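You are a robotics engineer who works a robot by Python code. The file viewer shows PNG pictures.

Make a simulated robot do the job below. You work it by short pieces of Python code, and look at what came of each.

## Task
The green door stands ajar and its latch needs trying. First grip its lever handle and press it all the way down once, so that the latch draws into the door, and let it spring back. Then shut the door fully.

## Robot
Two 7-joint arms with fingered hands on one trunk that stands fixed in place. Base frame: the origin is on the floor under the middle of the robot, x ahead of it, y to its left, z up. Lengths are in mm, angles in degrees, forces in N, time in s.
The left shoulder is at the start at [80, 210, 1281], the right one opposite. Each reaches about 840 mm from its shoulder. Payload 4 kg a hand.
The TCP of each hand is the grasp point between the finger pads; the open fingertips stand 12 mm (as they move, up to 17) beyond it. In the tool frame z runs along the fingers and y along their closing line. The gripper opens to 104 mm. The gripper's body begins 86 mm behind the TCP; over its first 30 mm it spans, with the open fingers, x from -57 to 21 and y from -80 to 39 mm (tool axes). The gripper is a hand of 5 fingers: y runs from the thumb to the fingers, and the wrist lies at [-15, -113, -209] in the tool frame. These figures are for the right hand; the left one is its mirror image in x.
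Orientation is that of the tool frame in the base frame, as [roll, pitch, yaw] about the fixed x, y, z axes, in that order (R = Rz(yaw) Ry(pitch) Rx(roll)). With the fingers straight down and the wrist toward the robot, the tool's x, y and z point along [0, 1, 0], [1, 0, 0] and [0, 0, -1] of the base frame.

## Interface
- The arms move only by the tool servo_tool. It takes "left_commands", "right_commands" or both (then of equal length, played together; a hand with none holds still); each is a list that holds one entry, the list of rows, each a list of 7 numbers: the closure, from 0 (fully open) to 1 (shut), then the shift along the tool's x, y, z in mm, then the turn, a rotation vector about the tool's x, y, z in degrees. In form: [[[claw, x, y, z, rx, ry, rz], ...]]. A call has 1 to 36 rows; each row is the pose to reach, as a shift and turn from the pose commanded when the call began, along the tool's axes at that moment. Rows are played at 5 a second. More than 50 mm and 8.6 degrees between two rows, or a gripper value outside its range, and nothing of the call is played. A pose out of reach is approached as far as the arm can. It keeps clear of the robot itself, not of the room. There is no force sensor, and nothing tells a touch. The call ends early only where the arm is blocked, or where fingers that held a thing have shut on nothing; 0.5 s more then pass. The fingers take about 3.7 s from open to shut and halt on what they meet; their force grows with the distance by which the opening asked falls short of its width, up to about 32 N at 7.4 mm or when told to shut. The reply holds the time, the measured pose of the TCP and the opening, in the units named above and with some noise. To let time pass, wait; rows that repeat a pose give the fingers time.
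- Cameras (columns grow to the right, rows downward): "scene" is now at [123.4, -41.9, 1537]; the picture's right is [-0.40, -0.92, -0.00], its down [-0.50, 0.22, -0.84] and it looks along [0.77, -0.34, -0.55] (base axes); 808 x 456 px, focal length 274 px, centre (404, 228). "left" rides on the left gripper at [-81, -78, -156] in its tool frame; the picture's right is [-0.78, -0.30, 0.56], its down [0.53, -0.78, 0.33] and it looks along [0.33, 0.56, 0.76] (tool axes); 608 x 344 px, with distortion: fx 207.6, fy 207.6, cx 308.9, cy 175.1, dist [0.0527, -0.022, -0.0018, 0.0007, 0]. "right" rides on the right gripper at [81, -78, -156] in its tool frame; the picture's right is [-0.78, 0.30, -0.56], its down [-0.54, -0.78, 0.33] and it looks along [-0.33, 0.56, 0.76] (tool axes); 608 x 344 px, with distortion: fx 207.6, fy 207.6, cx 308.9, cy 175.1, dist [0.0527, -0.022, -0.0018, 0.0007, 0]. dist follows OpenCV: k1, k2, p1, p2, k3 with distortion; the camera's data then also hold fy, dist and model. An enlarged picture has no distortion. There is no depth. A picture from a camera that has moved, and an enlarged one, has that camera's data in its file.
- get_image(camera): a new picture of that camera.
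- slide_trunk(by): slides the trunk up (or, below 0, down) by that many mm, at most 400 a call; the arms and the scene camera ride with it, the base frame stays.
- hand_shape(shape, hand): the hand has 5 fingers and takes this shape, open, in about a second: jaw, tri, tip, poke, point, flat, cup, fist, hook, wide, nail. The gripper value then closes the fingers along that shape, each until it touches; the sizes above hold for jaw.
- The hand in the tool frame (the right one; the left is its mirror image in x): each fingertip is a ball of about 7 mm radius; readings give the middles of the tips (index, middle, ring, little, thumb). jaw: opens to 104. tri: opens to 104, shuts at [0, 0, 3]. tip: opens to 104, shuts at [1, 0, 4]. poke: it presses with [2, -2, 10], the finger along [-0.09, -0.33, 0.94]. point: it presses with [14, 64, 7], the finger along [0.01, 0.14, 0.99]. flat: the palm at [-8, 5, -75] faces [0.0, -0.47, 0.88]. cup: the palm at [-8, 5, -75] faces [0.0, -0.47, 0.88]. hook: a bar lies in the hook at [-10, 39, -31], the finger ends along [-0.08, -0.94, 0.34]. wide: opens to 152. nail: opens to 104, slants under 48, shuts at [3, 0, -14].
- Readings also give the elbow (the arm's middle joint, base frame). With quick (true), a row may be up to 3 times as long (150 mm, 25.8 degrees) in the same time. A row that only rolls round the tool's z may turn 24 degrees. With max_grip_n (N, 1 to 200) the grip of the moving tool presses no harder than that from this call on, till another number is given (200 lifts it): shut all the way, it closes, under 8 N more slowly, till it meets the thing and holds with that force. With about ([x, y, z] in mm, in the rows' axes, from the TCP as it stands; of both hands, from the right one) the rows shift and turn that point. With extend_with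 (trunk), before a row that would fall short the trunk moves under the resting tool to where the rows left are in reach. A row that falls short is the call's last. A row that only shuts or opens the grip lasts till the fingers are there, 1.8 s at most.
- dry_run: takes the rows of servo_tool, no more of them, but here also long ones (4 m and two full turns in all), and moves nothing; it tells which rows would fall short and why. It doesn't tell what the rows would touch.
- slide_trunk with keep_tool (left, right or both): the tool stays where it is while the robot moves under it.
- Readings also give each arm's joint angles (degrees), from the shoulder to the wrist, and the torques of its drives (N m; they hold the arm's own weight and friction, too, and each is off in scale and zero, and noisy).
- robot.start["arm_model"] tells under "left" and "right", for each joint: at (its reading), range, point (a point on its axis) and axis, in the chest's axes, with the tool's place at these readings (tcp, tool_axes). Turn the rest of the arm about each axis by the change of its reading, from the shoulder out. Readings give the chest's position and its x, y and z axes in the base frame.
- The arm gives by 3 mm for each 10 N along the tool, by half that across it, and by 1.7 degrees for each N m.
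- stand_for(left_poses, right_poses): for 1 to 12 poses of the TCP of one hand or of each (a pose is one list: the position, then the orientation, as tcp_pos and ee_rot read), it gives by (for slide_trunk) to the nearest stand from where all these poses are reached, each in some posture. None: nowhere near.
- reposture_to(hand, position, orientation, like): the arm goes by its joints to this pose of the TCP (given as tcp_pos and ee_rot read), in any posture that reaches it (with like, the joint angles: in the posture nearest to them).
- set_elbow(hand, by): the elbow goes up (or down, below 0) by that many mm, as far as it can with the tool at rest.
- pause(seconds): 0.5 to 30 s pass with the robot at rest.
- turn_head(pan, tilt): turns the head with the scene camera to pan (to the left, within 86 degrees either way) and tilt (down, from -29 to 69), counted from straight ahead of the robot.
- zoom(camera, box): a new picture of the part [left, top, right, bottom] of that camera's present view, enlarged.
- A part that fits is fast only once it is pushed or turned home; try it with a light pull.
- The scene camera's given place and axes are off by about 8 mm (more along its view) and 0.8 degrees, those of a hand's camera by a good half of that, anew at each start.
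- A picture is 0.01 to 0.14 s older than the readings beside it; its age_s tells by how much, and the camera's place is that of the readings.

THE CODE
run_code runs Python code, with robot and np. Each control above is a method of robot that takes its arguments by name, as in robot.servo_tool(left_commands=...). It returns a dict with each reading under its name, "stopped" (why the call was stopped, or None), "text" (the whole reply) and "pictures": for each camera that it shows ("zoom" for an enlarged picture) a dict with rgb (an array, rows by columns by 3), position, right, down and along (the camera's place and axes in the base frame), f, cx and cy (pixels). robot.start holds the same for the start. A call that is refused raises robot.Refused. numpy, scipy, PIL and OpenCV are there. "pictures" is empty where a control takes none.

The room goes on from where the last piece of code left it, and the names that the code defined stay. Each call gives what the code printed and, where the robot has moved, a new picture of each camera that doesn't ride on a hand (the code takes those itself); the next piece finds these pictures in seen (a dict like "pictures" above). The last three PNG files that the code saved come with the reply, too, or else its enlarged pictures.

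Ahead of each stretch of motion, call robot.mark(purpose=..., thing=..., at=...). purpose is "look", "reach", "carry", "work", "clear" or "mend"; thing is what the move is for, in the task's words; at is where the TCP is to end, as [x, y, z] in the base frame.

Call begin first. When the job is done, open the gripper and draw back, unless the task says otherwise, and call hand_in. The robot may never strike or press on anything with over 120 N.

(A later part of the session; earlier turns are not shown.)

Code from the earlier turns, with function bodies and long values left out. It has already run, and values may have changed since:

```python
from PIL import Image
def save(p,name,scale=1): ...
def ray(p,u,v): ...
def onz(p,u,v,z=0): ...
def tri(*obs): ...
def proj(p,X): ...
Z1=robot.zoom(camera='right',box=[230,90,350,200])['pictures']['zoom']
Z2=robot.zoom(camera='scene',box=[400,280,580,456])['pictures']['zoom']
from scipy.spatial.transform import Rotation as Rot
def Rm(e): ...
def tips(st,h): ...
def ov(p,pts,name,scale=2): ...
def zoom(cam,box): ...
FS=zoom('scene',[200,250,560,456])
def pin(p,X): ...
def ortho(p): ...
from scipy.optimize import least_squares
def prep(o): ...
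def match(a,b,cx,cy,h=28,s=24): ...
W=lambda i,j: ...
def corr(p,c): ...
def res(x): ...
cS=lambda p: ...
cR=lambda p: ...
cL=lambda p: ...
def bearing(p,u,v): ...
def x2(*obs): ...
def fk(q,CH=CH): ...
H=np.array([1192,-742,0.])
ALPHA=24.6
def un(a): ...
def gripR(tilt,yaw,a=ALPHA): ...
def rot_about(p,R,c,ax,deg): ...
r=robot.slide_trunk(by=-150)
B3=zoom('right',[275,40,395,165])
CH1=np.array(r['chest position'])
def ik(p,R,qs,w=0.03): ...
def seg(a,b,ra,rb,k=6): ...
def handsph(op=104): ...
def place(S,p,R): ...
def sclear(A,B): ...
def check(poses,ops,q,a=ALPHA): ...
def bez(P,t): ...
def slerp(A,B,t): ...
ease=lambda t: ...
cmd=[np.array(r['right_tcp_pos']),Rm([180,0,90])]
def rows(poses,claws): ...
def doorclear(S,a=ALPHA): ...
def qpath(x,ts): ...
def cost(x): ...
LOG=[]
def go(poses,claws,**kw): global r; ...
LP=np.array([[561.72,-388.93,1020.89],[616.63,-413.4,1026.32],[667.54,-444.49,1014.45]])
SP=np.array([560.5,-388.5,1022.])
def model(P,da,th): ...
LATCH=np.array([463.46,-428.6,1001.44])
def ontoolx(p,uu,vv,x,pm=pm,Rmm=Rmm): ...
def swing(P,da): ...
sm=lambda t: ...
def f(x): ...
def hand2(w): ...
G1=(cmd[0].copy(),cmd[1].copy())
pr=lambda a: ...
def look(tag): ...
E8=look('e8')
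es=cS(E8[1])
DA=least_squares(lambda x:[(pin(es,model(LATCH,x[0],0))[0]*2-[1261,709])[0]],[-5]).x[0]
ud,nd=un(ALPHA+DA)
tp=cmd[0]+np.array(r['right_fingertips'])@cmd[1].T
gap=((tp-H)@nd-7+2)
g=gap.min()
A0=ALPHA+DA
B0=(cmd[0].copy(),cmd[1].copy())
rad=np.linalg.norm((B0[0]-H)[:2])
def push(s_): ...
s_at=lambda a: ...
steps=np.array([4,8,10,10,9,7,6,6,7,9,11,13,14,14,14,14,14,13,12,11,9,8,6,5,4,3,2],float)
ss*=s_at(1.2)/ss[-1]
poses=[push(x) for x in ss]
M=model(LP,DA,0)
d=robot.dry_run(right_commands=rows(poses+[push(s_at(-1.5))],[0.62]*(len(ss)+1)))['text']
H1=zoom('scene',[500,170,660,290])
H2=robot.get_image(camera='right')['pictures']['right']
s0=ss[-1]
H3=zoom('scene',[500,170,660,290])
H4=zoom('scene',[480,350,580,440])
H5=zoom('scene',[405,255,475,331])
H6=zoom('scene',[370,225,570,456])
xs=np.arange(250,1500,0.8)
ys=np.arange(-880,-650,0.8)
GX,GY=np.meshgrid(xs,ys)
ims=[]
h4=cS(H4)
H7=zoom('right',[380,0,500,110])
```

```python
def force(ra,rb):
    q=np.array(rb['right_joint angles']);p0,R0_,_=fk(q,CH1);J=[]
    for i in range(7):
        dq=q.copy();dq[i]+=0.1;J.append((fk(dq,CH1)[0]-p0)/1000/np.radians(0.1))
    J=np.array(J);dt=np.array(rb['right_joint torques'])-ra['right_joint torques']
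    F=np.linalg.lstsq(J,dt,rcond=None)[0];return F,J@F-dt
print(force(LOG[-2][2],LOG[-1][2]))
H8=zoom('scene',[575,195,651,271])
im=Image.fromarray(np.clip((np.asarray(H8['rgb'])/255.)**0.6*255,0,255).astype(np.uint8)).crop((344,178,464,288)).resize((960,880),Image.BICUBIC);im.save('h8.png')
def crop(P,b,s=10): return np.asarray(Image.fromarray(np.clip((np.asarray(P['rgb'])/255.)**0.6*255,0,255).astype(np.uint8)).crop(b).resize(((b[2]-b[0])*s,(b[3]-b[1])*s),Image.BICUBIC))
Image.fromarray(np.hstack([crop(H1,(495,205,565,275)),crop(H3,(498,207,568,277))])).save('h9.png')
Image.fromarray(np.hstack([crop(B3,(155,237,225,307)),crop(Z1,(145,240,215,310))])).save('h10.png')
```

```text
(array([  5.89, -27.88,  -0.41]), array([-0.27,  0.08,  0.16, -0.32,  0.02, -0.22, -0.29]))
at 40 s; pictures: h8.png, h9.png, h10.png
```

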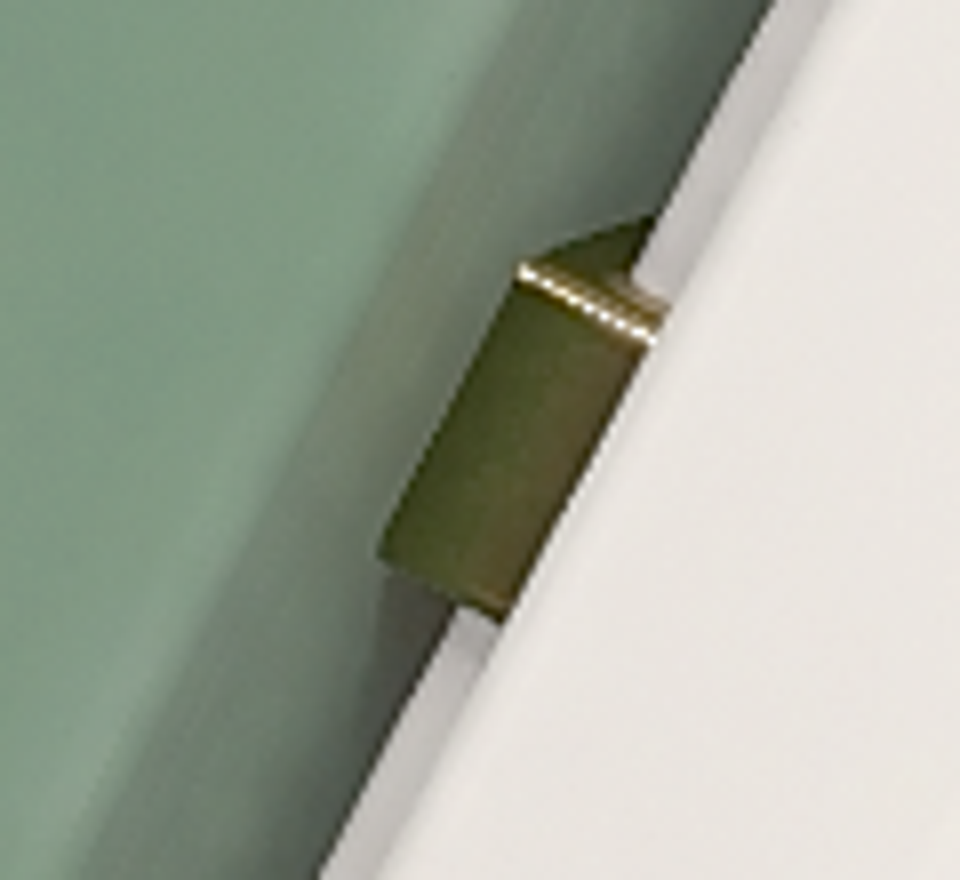

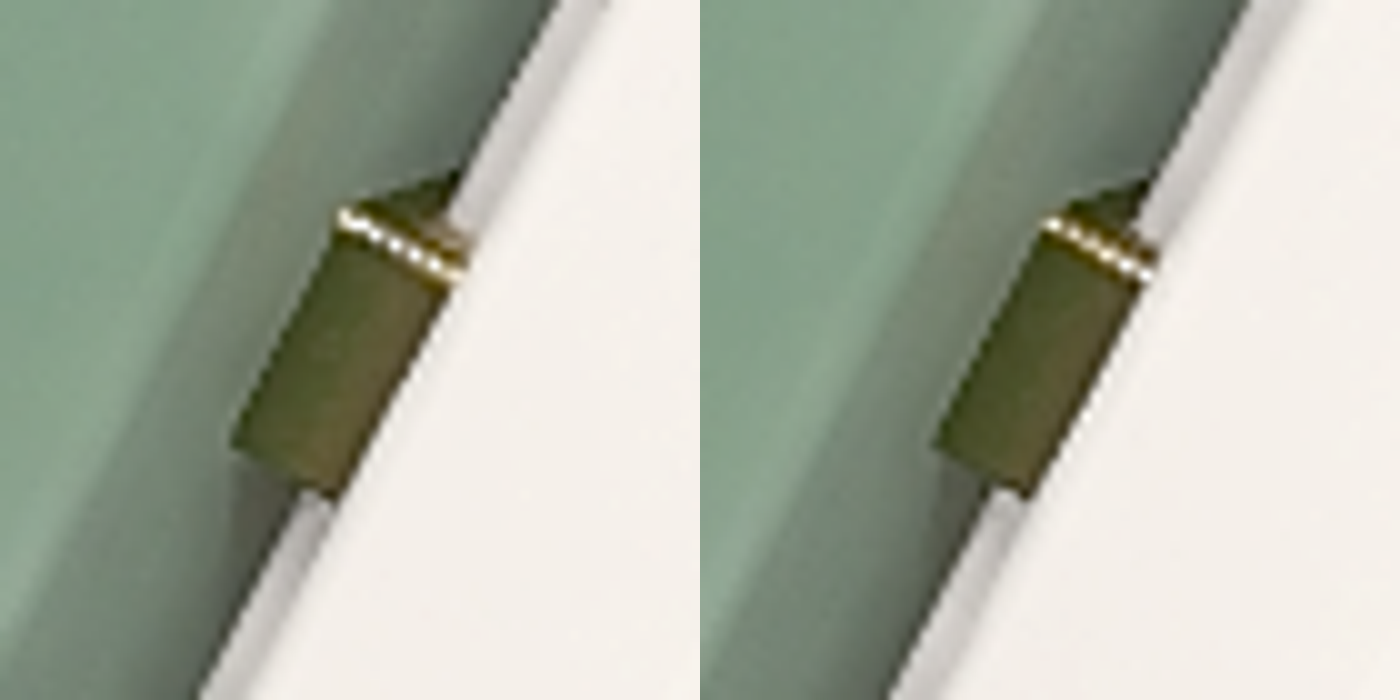

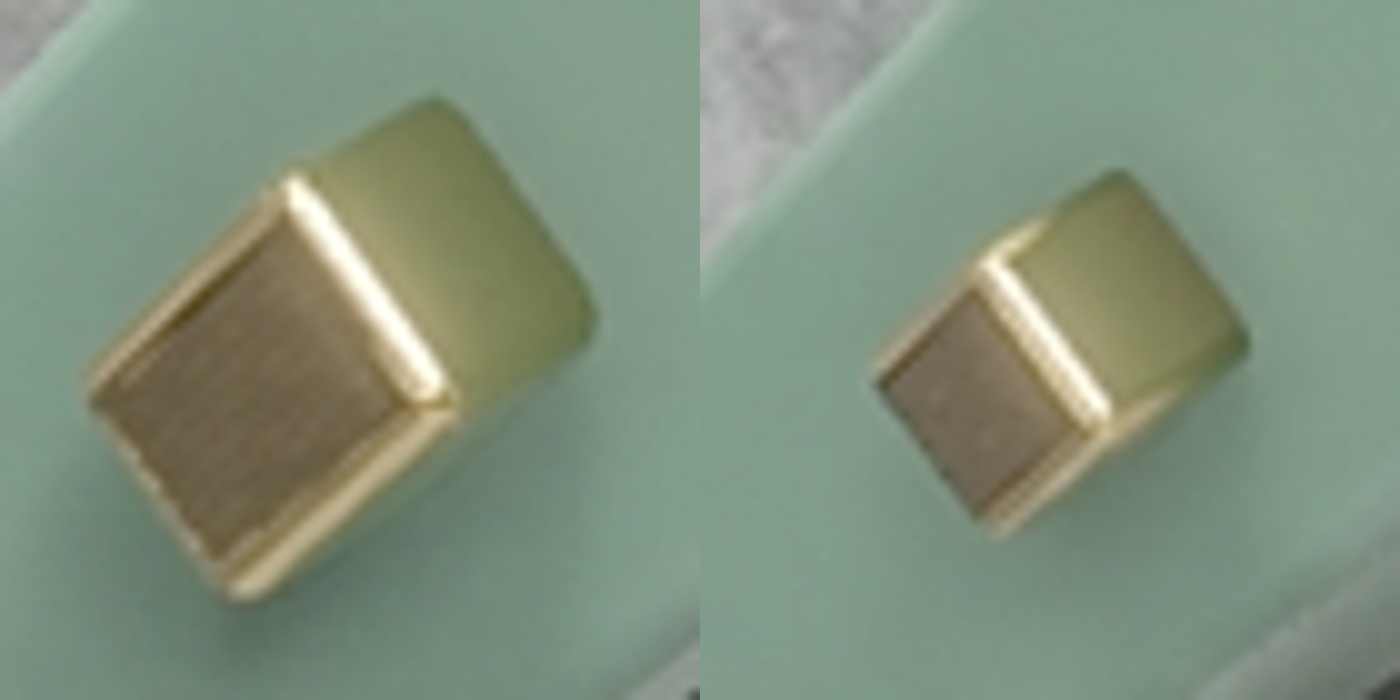

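```python
H9=robot.get_image(camera='right')['pictures']['right']
Image.fromarray(np.vstack([crop(H1,(320,140,460,205)),crop(H3,(324,142,464,207))])).save('h9.png')
Image.fromarray(np.hstack([crop(H2,(280,160,370,230),8),crop(H9,(280,160,370,230),8)])).save('h10.png')
H10=zoom('right',[270,150,430,344]);
for P,a in((H2,1.2),(H9,1.1)):
    for th in(0,4): print(a,th,((proj(cR(P),model(LP,a-ALPHA,th))+0.0-[280,160])*8).round(0).tolist())
ov(cR(H10),np.vstack([model(LP,1.1-ALPHA,0),model(LP,1.1-ALPHA,4)]),'h11.png')
```

```text
1.2 0 [[1240.0, 778.0], [716.0, 381.0], [84.0, 160.0]]
1.2 4 [[1241.0, 779.0], [705.0, 418.0], [49.0, 237.0]]
1.1 0 [[1338.0, 815.0], [767.0, 405.0], [103.0, 188.0]]
1.1 4 [[1339.0, 817.0], [758.0, 444.0], [68.0, 267.0]]
at 40 s; pictures: h9.png, h10.png, h11.png
```

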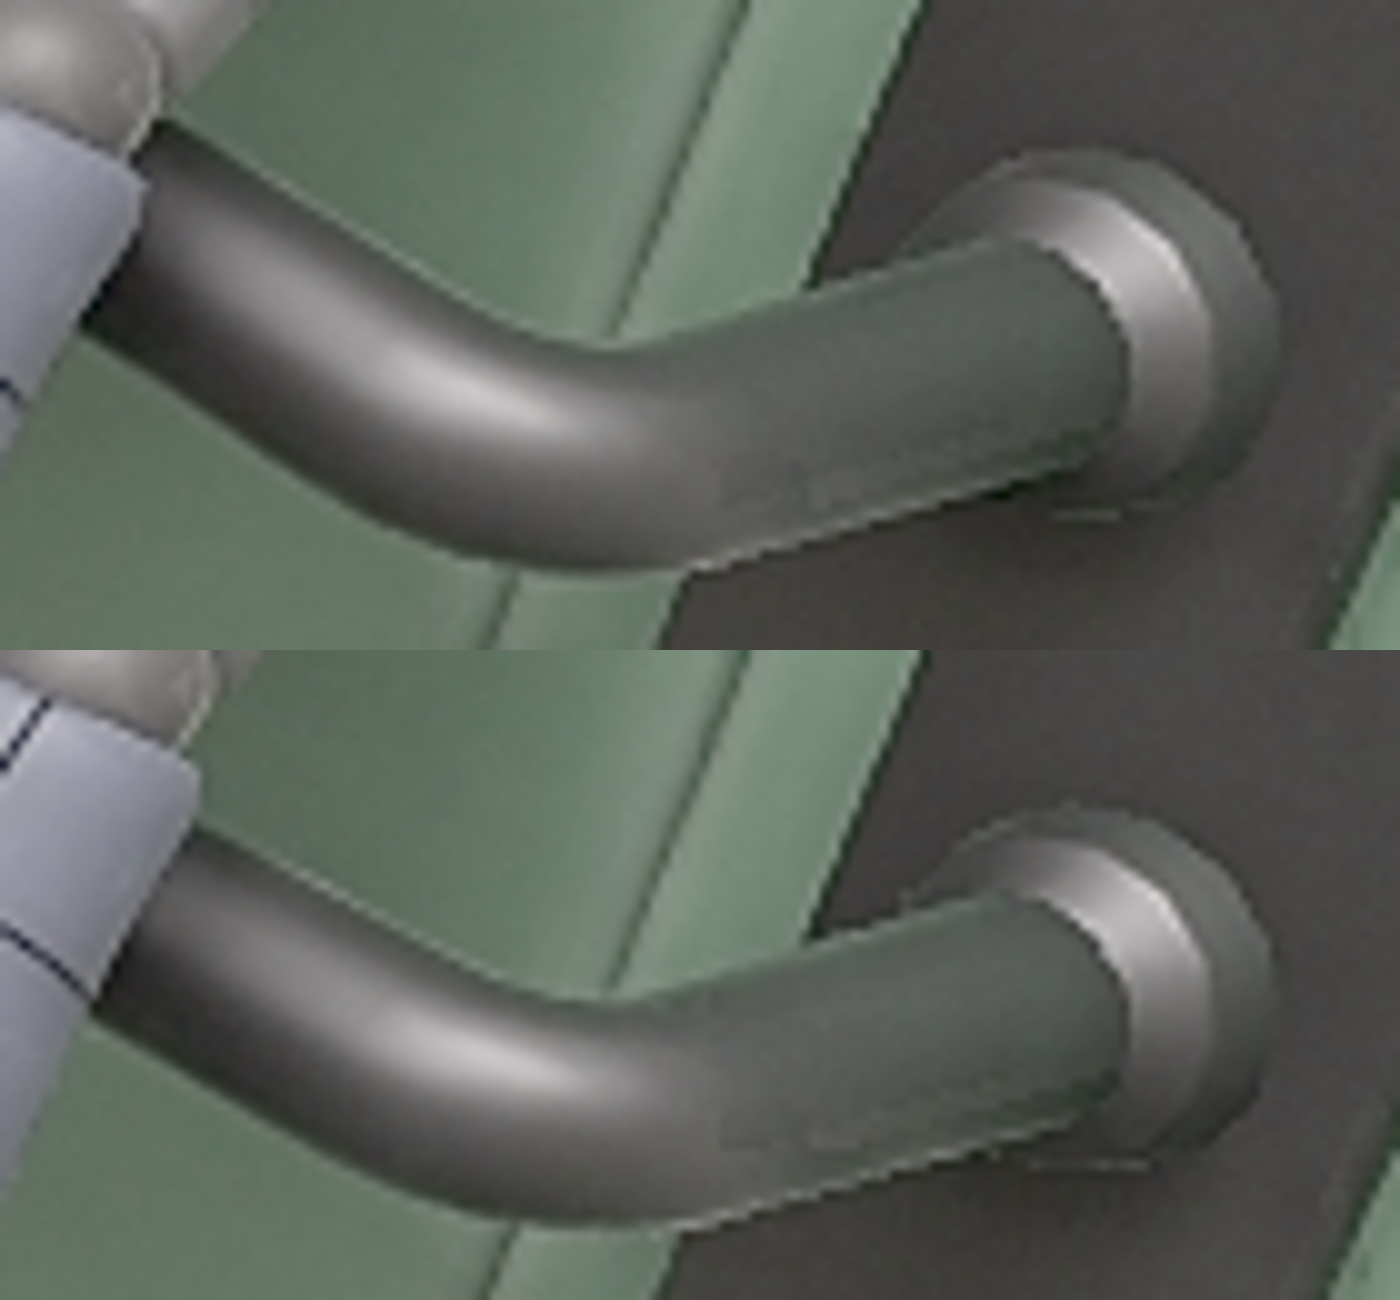

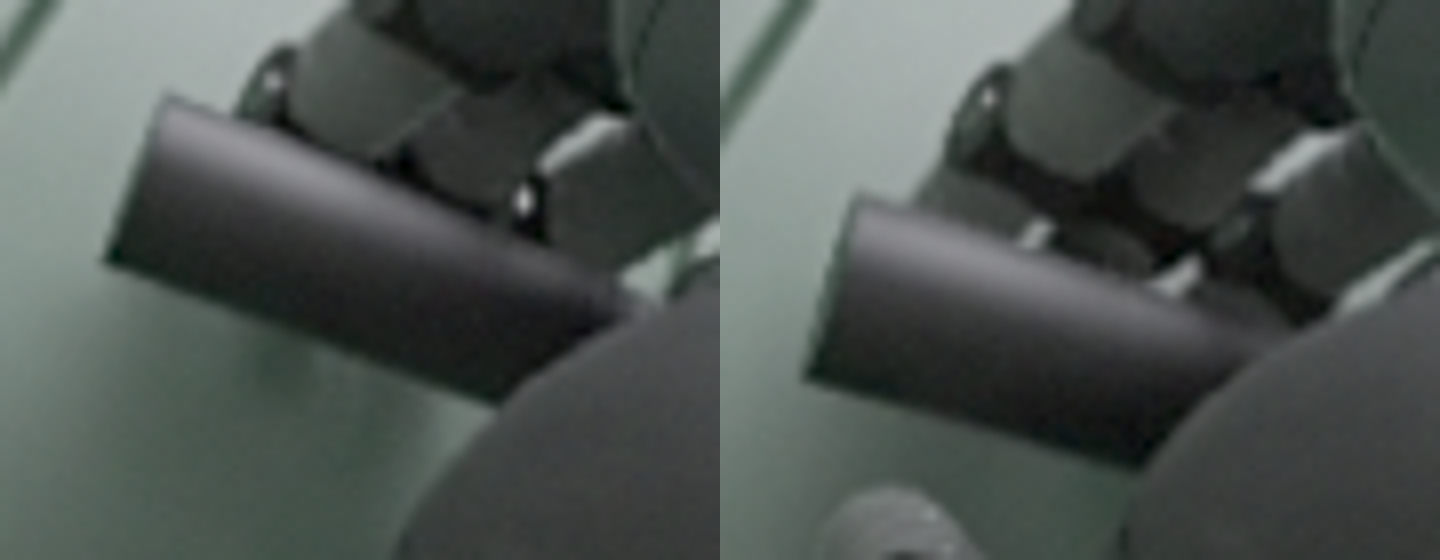

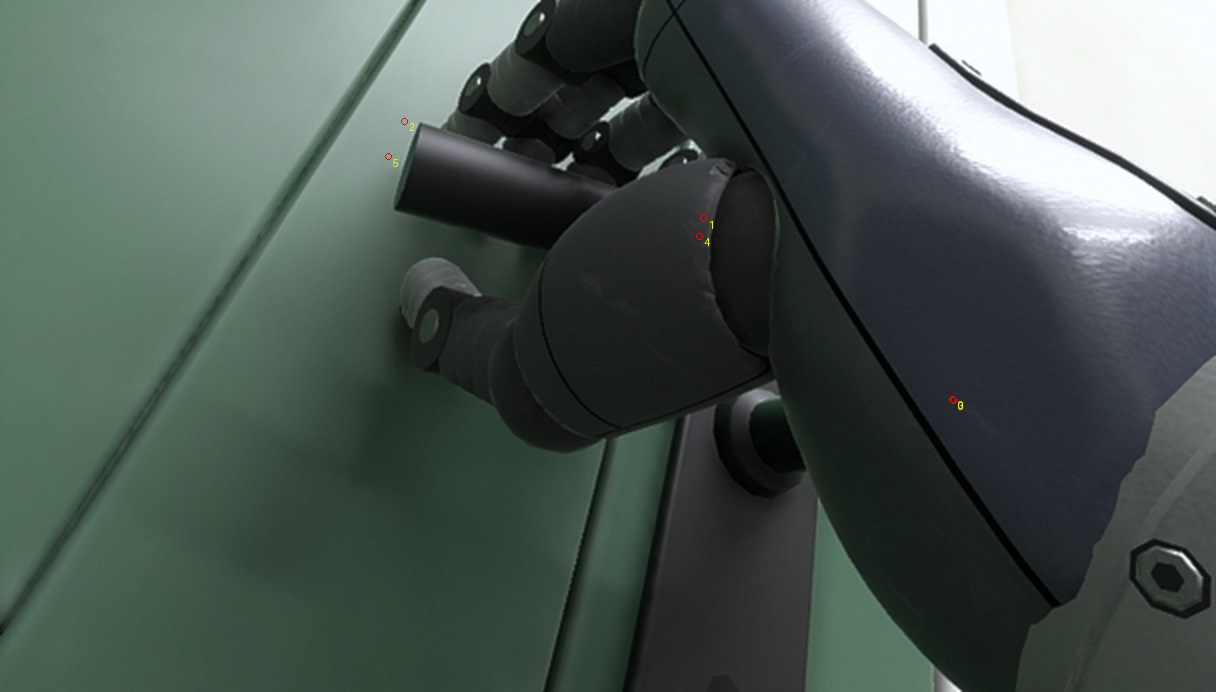

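```python
h1=cS(H1)
sA=least_squares(lambda x:(pin(h1,model(LP[0],x[0],0))[0]*2-[752,375]),[-23]);print(sA.x+ALPHA,sA.fun)
DA2=1.2-ALPHA
G2=swing(G1,DA2+5.53);print(G2[0],(G2[0]-cmd[0])@cmd[1],np.degrees(Rot.from_matrix(G2[1]@cmd[1].T).magnitude()))
N=9
poses=[(cmd[0]+(G2[0]-cmd[0])*sm(i/N),slerp(cmd[1],G2[1],sm(i/N))) for i in range(1,N+1)]
robot.mark(purpose='reach',thing='lever handle, to ease the latch past the strike',at=[float(v) for v in G2[0]])
go(poses,[0.62]*N)
def look(tag):
    a=zoom('right',[230,110,420,270]);save(a,tag+'r.png',2)
    b=zoom('scene',[510,175,650,265]);save(b,tag+'s.png',2)
    return a,b
J1=look('j1');M=model(LP,DA2,0)
ov(cR(J1[0]),np.vstack([M,tips(r,'right')]),'j1r.png');ov(cS(J1[1]),np.vstack([M,tips(r,'right')]),'j1s.png')
print((M-r['right_tcp_pos'])@Rm(r['right_ee_rot']))
```

```text
[1.03] [0.75 3.45]
[ 563.41 -670.21 1020.39] [ 16.25   3.56 -67.24] 0.8554921251513983
stopped None err [-2.41  1.31 -1.19] [0.18 0.13 0.06]
clock: 42.7
right_tcp_pos: [561.0, -668.9, 1019.2]
right_ee_rot: [89.0, 7.6, 12.7]
right_gripper_width: 40.4
right_shape: jaw
right_fingertips: [[6.2, 26.3, 4.3], [-11.1, 27.6, 4.0], [-28.4, 26.9, 0.2], [-43.4, 29.1, -11.8], [-0.5, -27.0, 1.8]]
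right_joint angles: [55.1, 49.4, -56.4, 48.4, -96.0, -67.9, 109.0]
right_joint torques: [0.82, 12.8, 2.34, 5.25, -0.76, -0.45, -0.09]
right_elbow: [189.9, -402.4, 927.0]
right joints allow a turn about the tool's z of: [60.0, -50.0]
trunk travel left (down, up): [-506.0, 334.0]
chest position: [3.9, -1.5, 1131.0]
chest axes: [[1.0, 0.0, -0.003], [0.0, 1.0, 0.0016], [0.003, -0.0016, 1.0]]
head pan, tilt: [-23.7, 33.0]
[[-84.86  -9.27 -20.04]
 [-27.59   3.61  -5.96]
 [ 29.29  -1.15  15.05]]
at 43 s; pictures: scene, j1r.png, j1s.png
```

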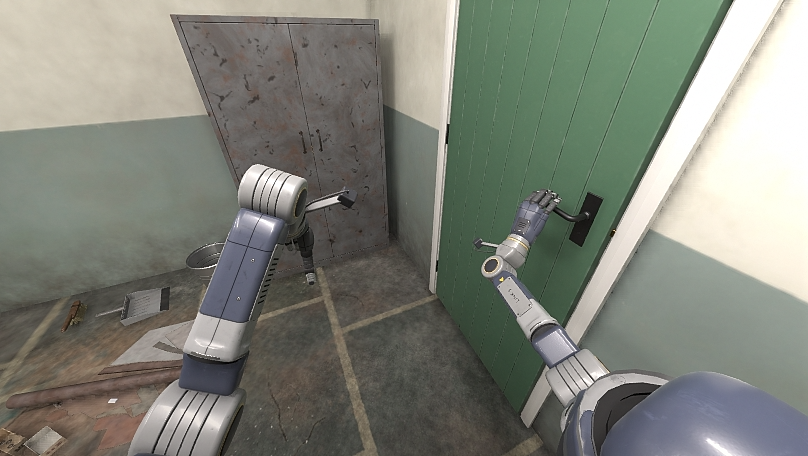

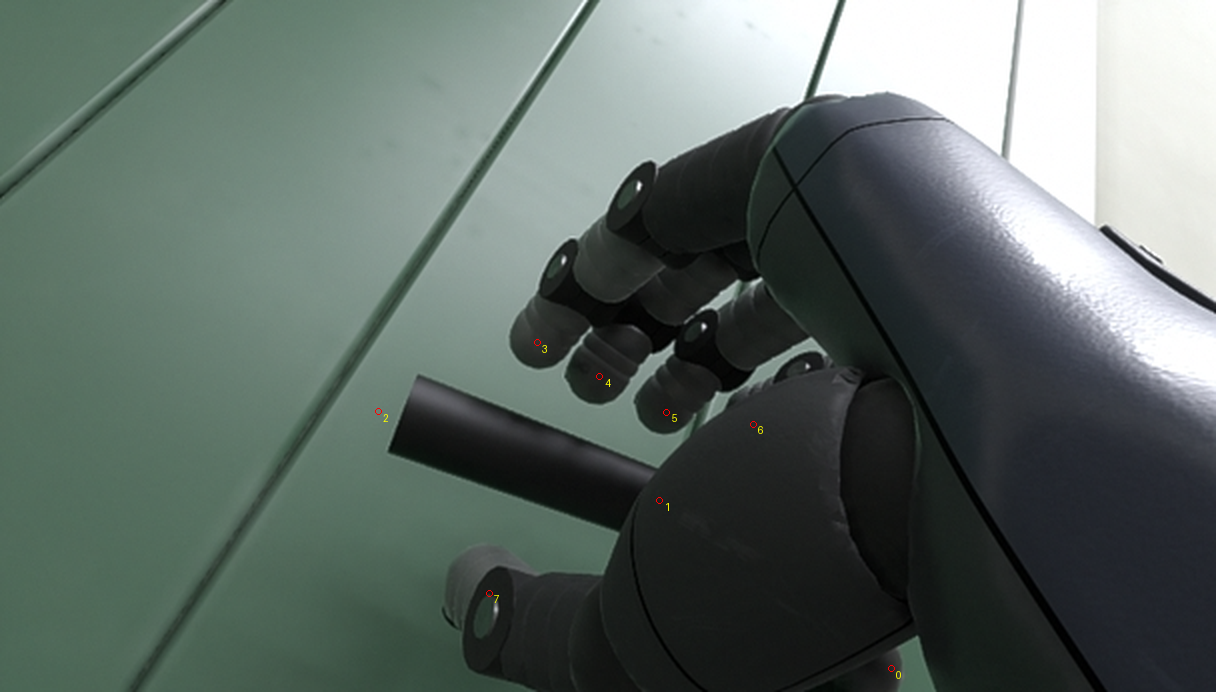

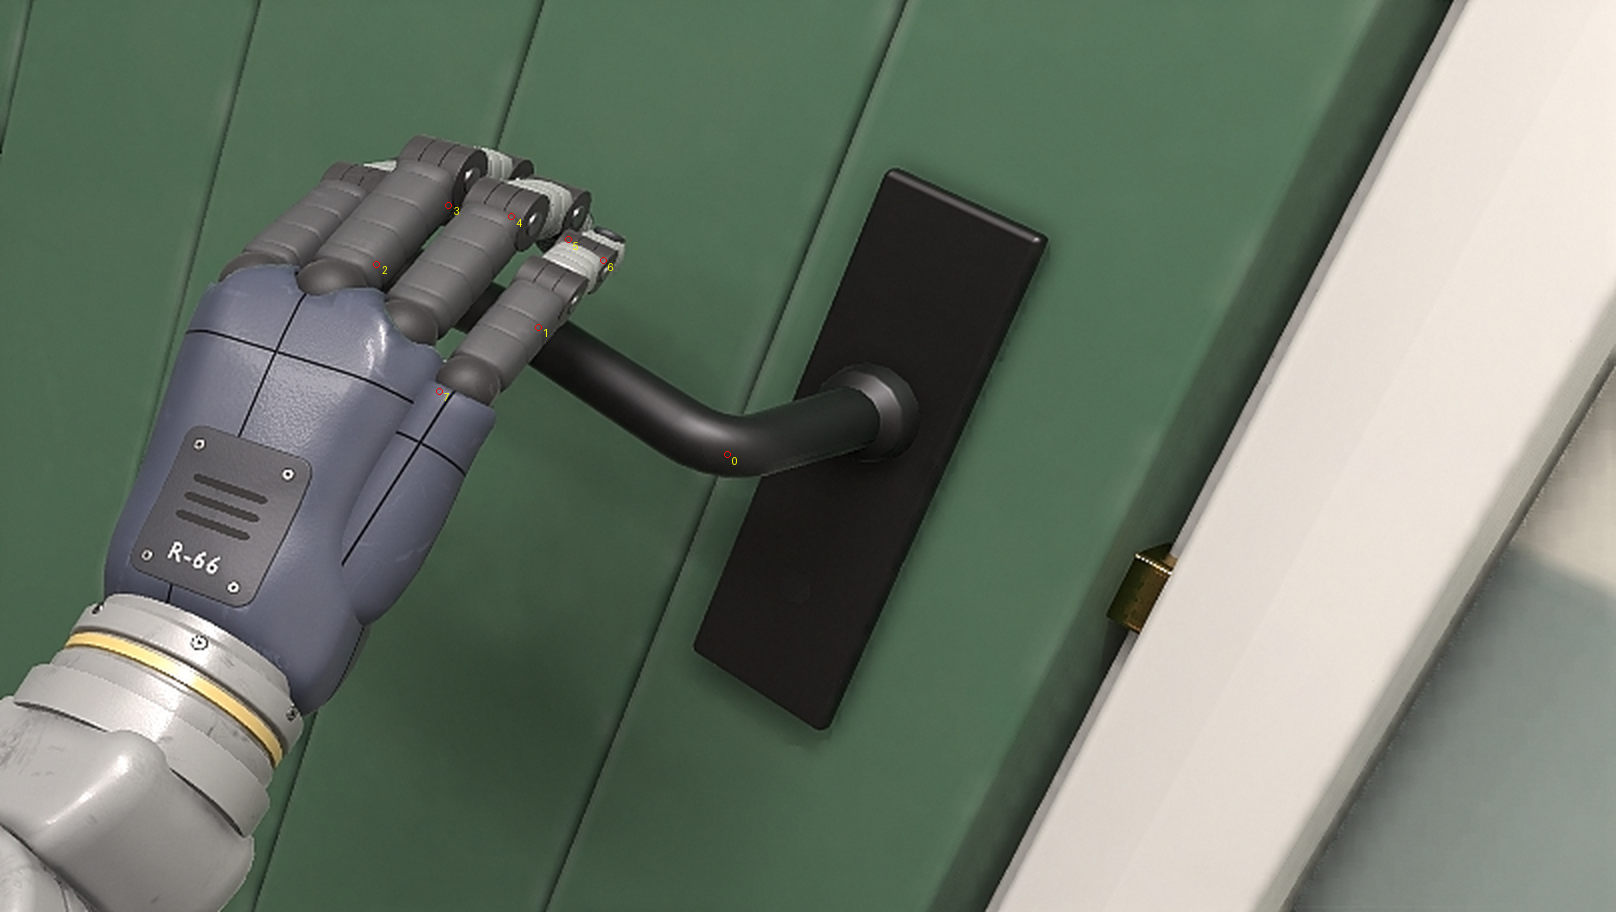

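```python
p1=cmd[0]+cmd[1][:,2]*1.2;G3=(p1,cmd[1].copy())
ud,nd=un(ALPHA+DA2);SP2=model(SP,DA2,0)+np.array([1.5,0,0.5]);rad2=np.linalg.norm((p1-H)[:2])
pw=lambda a,s_:swing(rot_about(*G3,SP2,nd,a),-np.degrees(s_/rad2))
go([G3,G3],[0.68,1.0])
robot.mark(purpose='work',thing='green door: shut it fully, easing the latch past the strike',at=[float(v) for v in pw(0,16)[0]])
assert r['right_gripper_width']>10
go([pw(a,s_) for a,s_ in((2,0),(5,0),(9,0.5),(13,1.5),(17,3),(21,5),(24,7.5),(26,10),(26,12))],[1]*9)
print(force(LOG[-3][2],r))
J2=look('j2')
```

```text
stopped None err [-2.67 -0.32 -1.02] [0.12 0.42 0.16]
clock: 44.9
right_tcp_pos: [561.0, -671.7, 1019.4]
right_ee_rot: [89.0, 7.9, 12.8]
right_gripper_width: 7.9
right_shape: jaw
right_fingertips: [[6.6, 11.7, 3.6], [-11.5, 11.8, 3.6], [-28.4, 11.1, -0.5], [-41.5, 9.3, -12.4], [0.8, -11.7, 2.2]]
right_joint angles: [55.3, 49.5, -56.4, 48.2, -96.0, -67.6, 109.0]
right_joint torques: [-0.35, 12.73, 2.31, 4.45, -0.57, -0.37, 0.12]
right_elbow: [189.9, -402.4, 927.0]
right joints allow a turn about the tool's z of: [60.0, -50.0]
trunk travel left (down, up): [-506.0, 334.0]
chest position: [2.6, -1.7, 1131.1]
chest axes: [[1.0, -0.0001, -0.0025], [0.0001, 1.0, 0.0014], [0.0025, -0.0014, 1.0]]
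head pan, tilt: [-23.7, 33.0]
Traceback (most recent call last):
  File "code34", line 7, in <module>
    assert r['right_gripper_width']>10
           ^^^^^^^^^^^^^^^^^^^^^^^^^^^
AssertionError
at 45 s; pictures: scene
```

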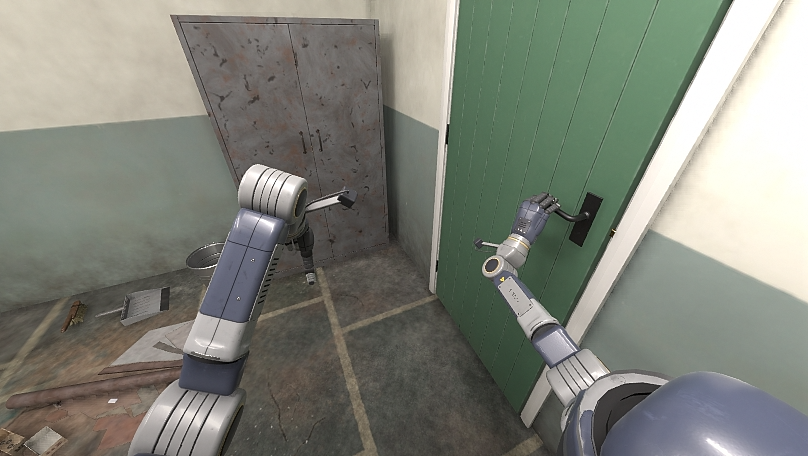

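```python
J2=look('j2')
```

```text
at 45 s; pictures: j2r.png, j2s.png
```

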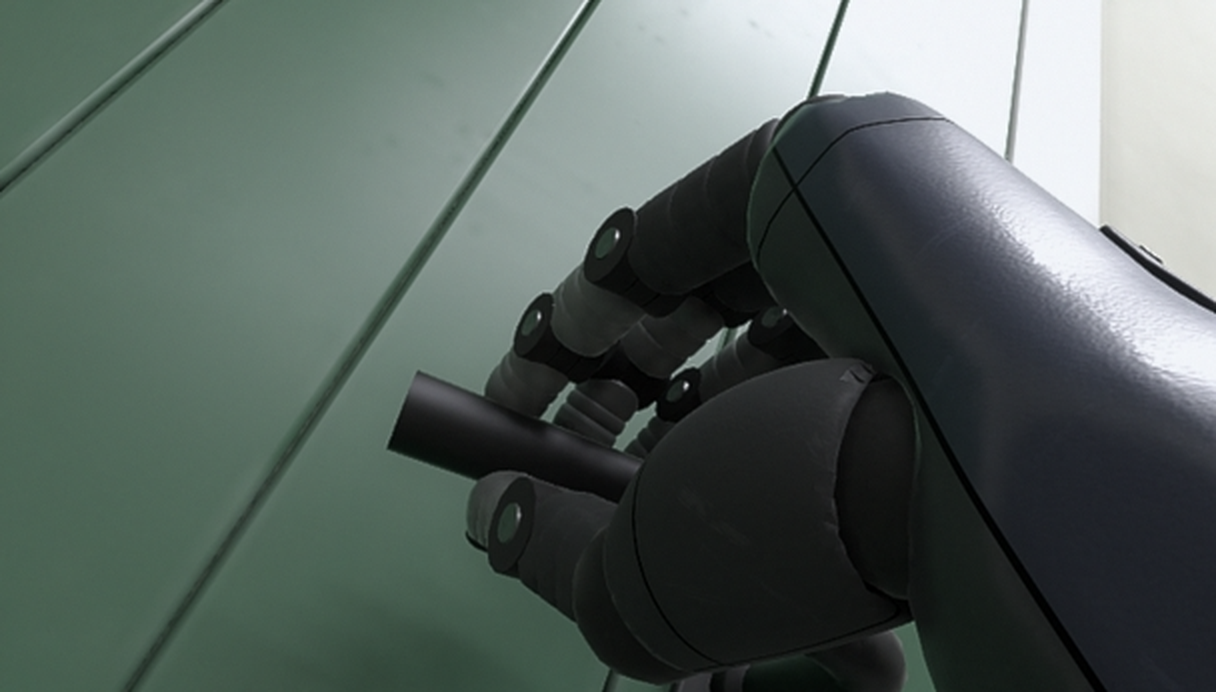

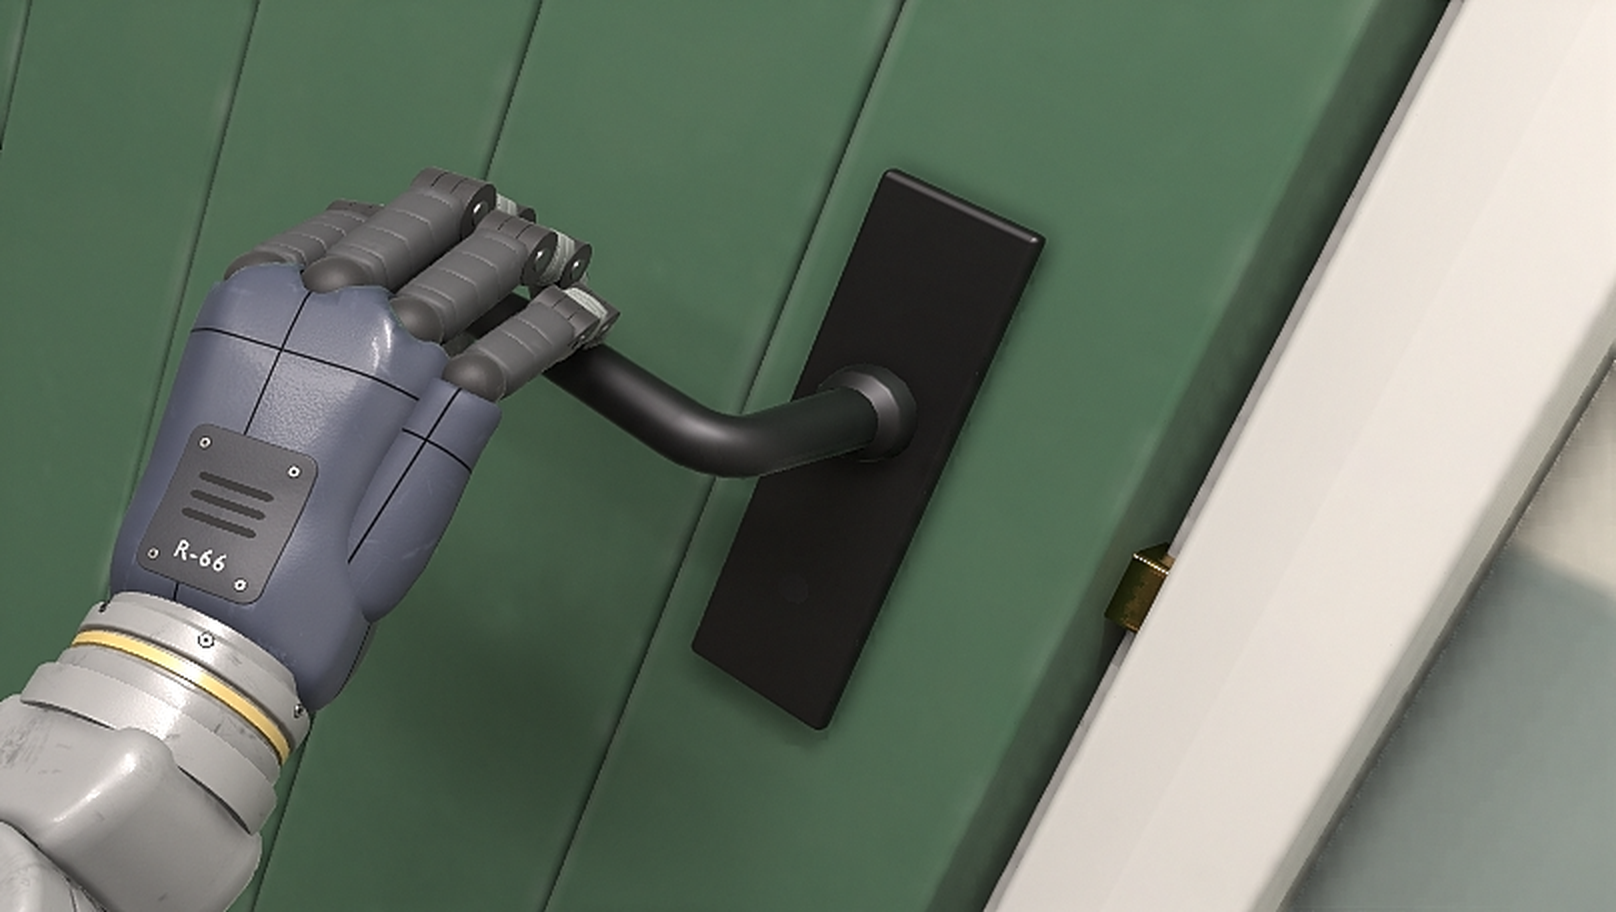

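```python
go([pw(a,s_) for a,s_ in((1.5,-0.5),(4,-1),(8,-1),(12,-0.5),(16,0.5),(20,2),(23.5,4),(26,6),(27,8))],[1]*9)
print(force(LOG[-3][2],r))
J3=look('j3')
```

```text
stopped None err [-1.75  3.85  1.89] [-0.16  0.35  0.4 ]
clock: 47.3
right_tcp_pos: [550.3, -675.4, 981.6]
right_ee_rot: [96.2, 34.0, 16.4]
right_gripper_width: 7.3
right_shape: jaw
right_fingertips: [[6.4, 11.8, 3.4], [-9.8, 12.1, 3.7], [-28.4, 10.1, 1.5], [-41.5, 9.3, -12.4], [0.8, -11.7, 2.2]]
right_joint angles: [68.3, 43.4, -59.7, 63.0, -92.5, -44.7, 82.5]
right_joint torques: [0.75, 9.22, 2.26, 2.51, 0.17, -0.44, 0.08]
right_elbow: [136.7, -402.9, 906.8]
right joints allow a turn about the tool's z of: [90.0, -20.0]
trunk travel left (down, up): [-506.0, 334.0]
chest position: [2.1, -0.4, 1131.3]
chest axes: [[1.0, 0.0, -0.0023], [0.0, 1.0, 0.0008], [0.0023, -0.0008, 1.0]]
head pan, tilt: [-23.7, 33.0]
(array([-0.35, -0.81, -5.85]), array([ 0.61,  0.12, -0.65,  0.26, -0.01,  0.52, -0.14]))
at 47 s; pictures: scene, j3r.png, j3s.png
```

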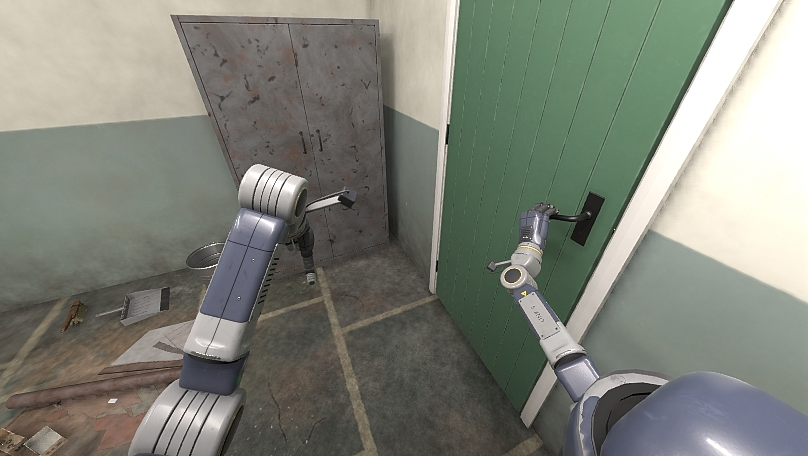

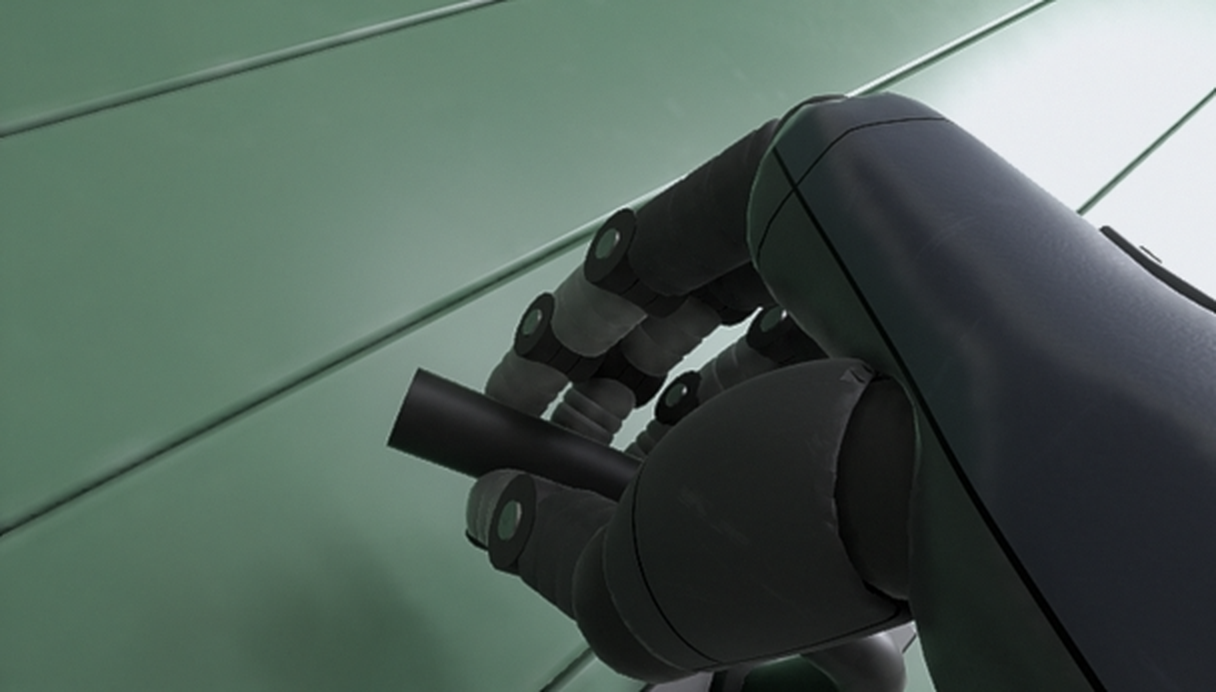

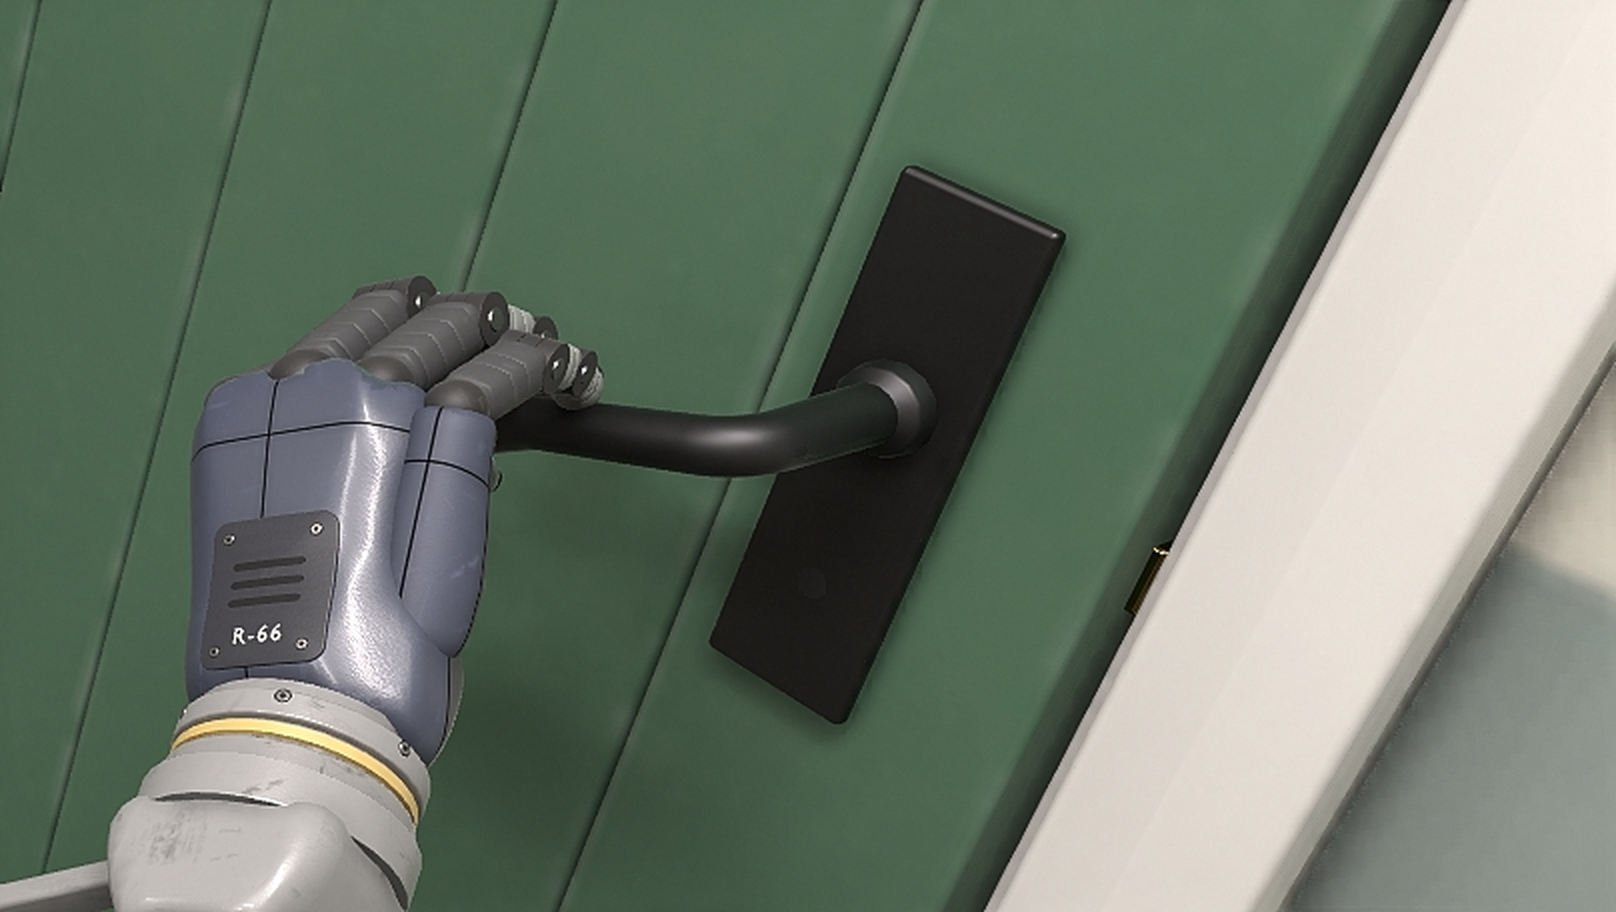

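```python
go([pw(a,s_) for a,s_ in((27.5,10),(28,13),(28,16),(28,18.5),(28,20.5),(28,21.5))],[1]*6)
print(force(LOG[-2][2],r))
J4=look('j4')
def ortho_check(name):
    P=cS(zoom('scene',[370,225,570,456]));ims=[]
    for Q in (P,cS(H6)):
        o=ortho(Q).copy()
        for y in(-760,-740,-720):
            j=int((y+880)/0.8);o[j,::6]=(255,0,0)
        ims.append(o)
    Image.fromarray(np.vstack(ims)).save(name);return P
O4=ortho_check('o4.png')
```

```text
stopped None err [ 0.7  11.04  2.27] [-0.11  0.31  0.25]
clock: 48.7
right_tcp_pos: [550.8, -681.9, 980.6]
right_ee_rot: [96.6, 34.9, 17.7]
right_gripper_width: 7.4
right_shape: jaw
right_fingertips: [[6.4, 11.8, 3.4], [-9.3, 11.0, 3.1], [-27.7, 9.6, 0.0], [-43.5, 8.1, -12.6], [0.8, -11.7, 2.2]]
right_joint angles: [69.6, 43.9, -60.3, 62.6, -92.9, -42.5, 83.8]
right_joint torques: [5.8, 11.04, 6.08, 0.6, 0.84, -0.79, -0.04]
right_elbow: [132.0, -403.0, 909.3]
right joints allow a turn about the tool's z of: [90.0, -20.0]
trunk travel left (down, up): [-506.0, 334.0]
chest position: [1.9, 2.1, 1131.1]
chest axes: [[1.0, 0.0004, -0.0017], [-0.0004, 1.0, -0.0017], [0.0017, 0.0017, 1.0]]
head pan, tilt: [-23.7, 33.0]
(array([ -0.55, -10.  ,   1.09]), array([-0.11,  0.22, -0.47, -0.41, -0.17, -0.71, -0.09]))
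at 49 s; pictures: scene, j4r.png, j4s.png, o4.png
```

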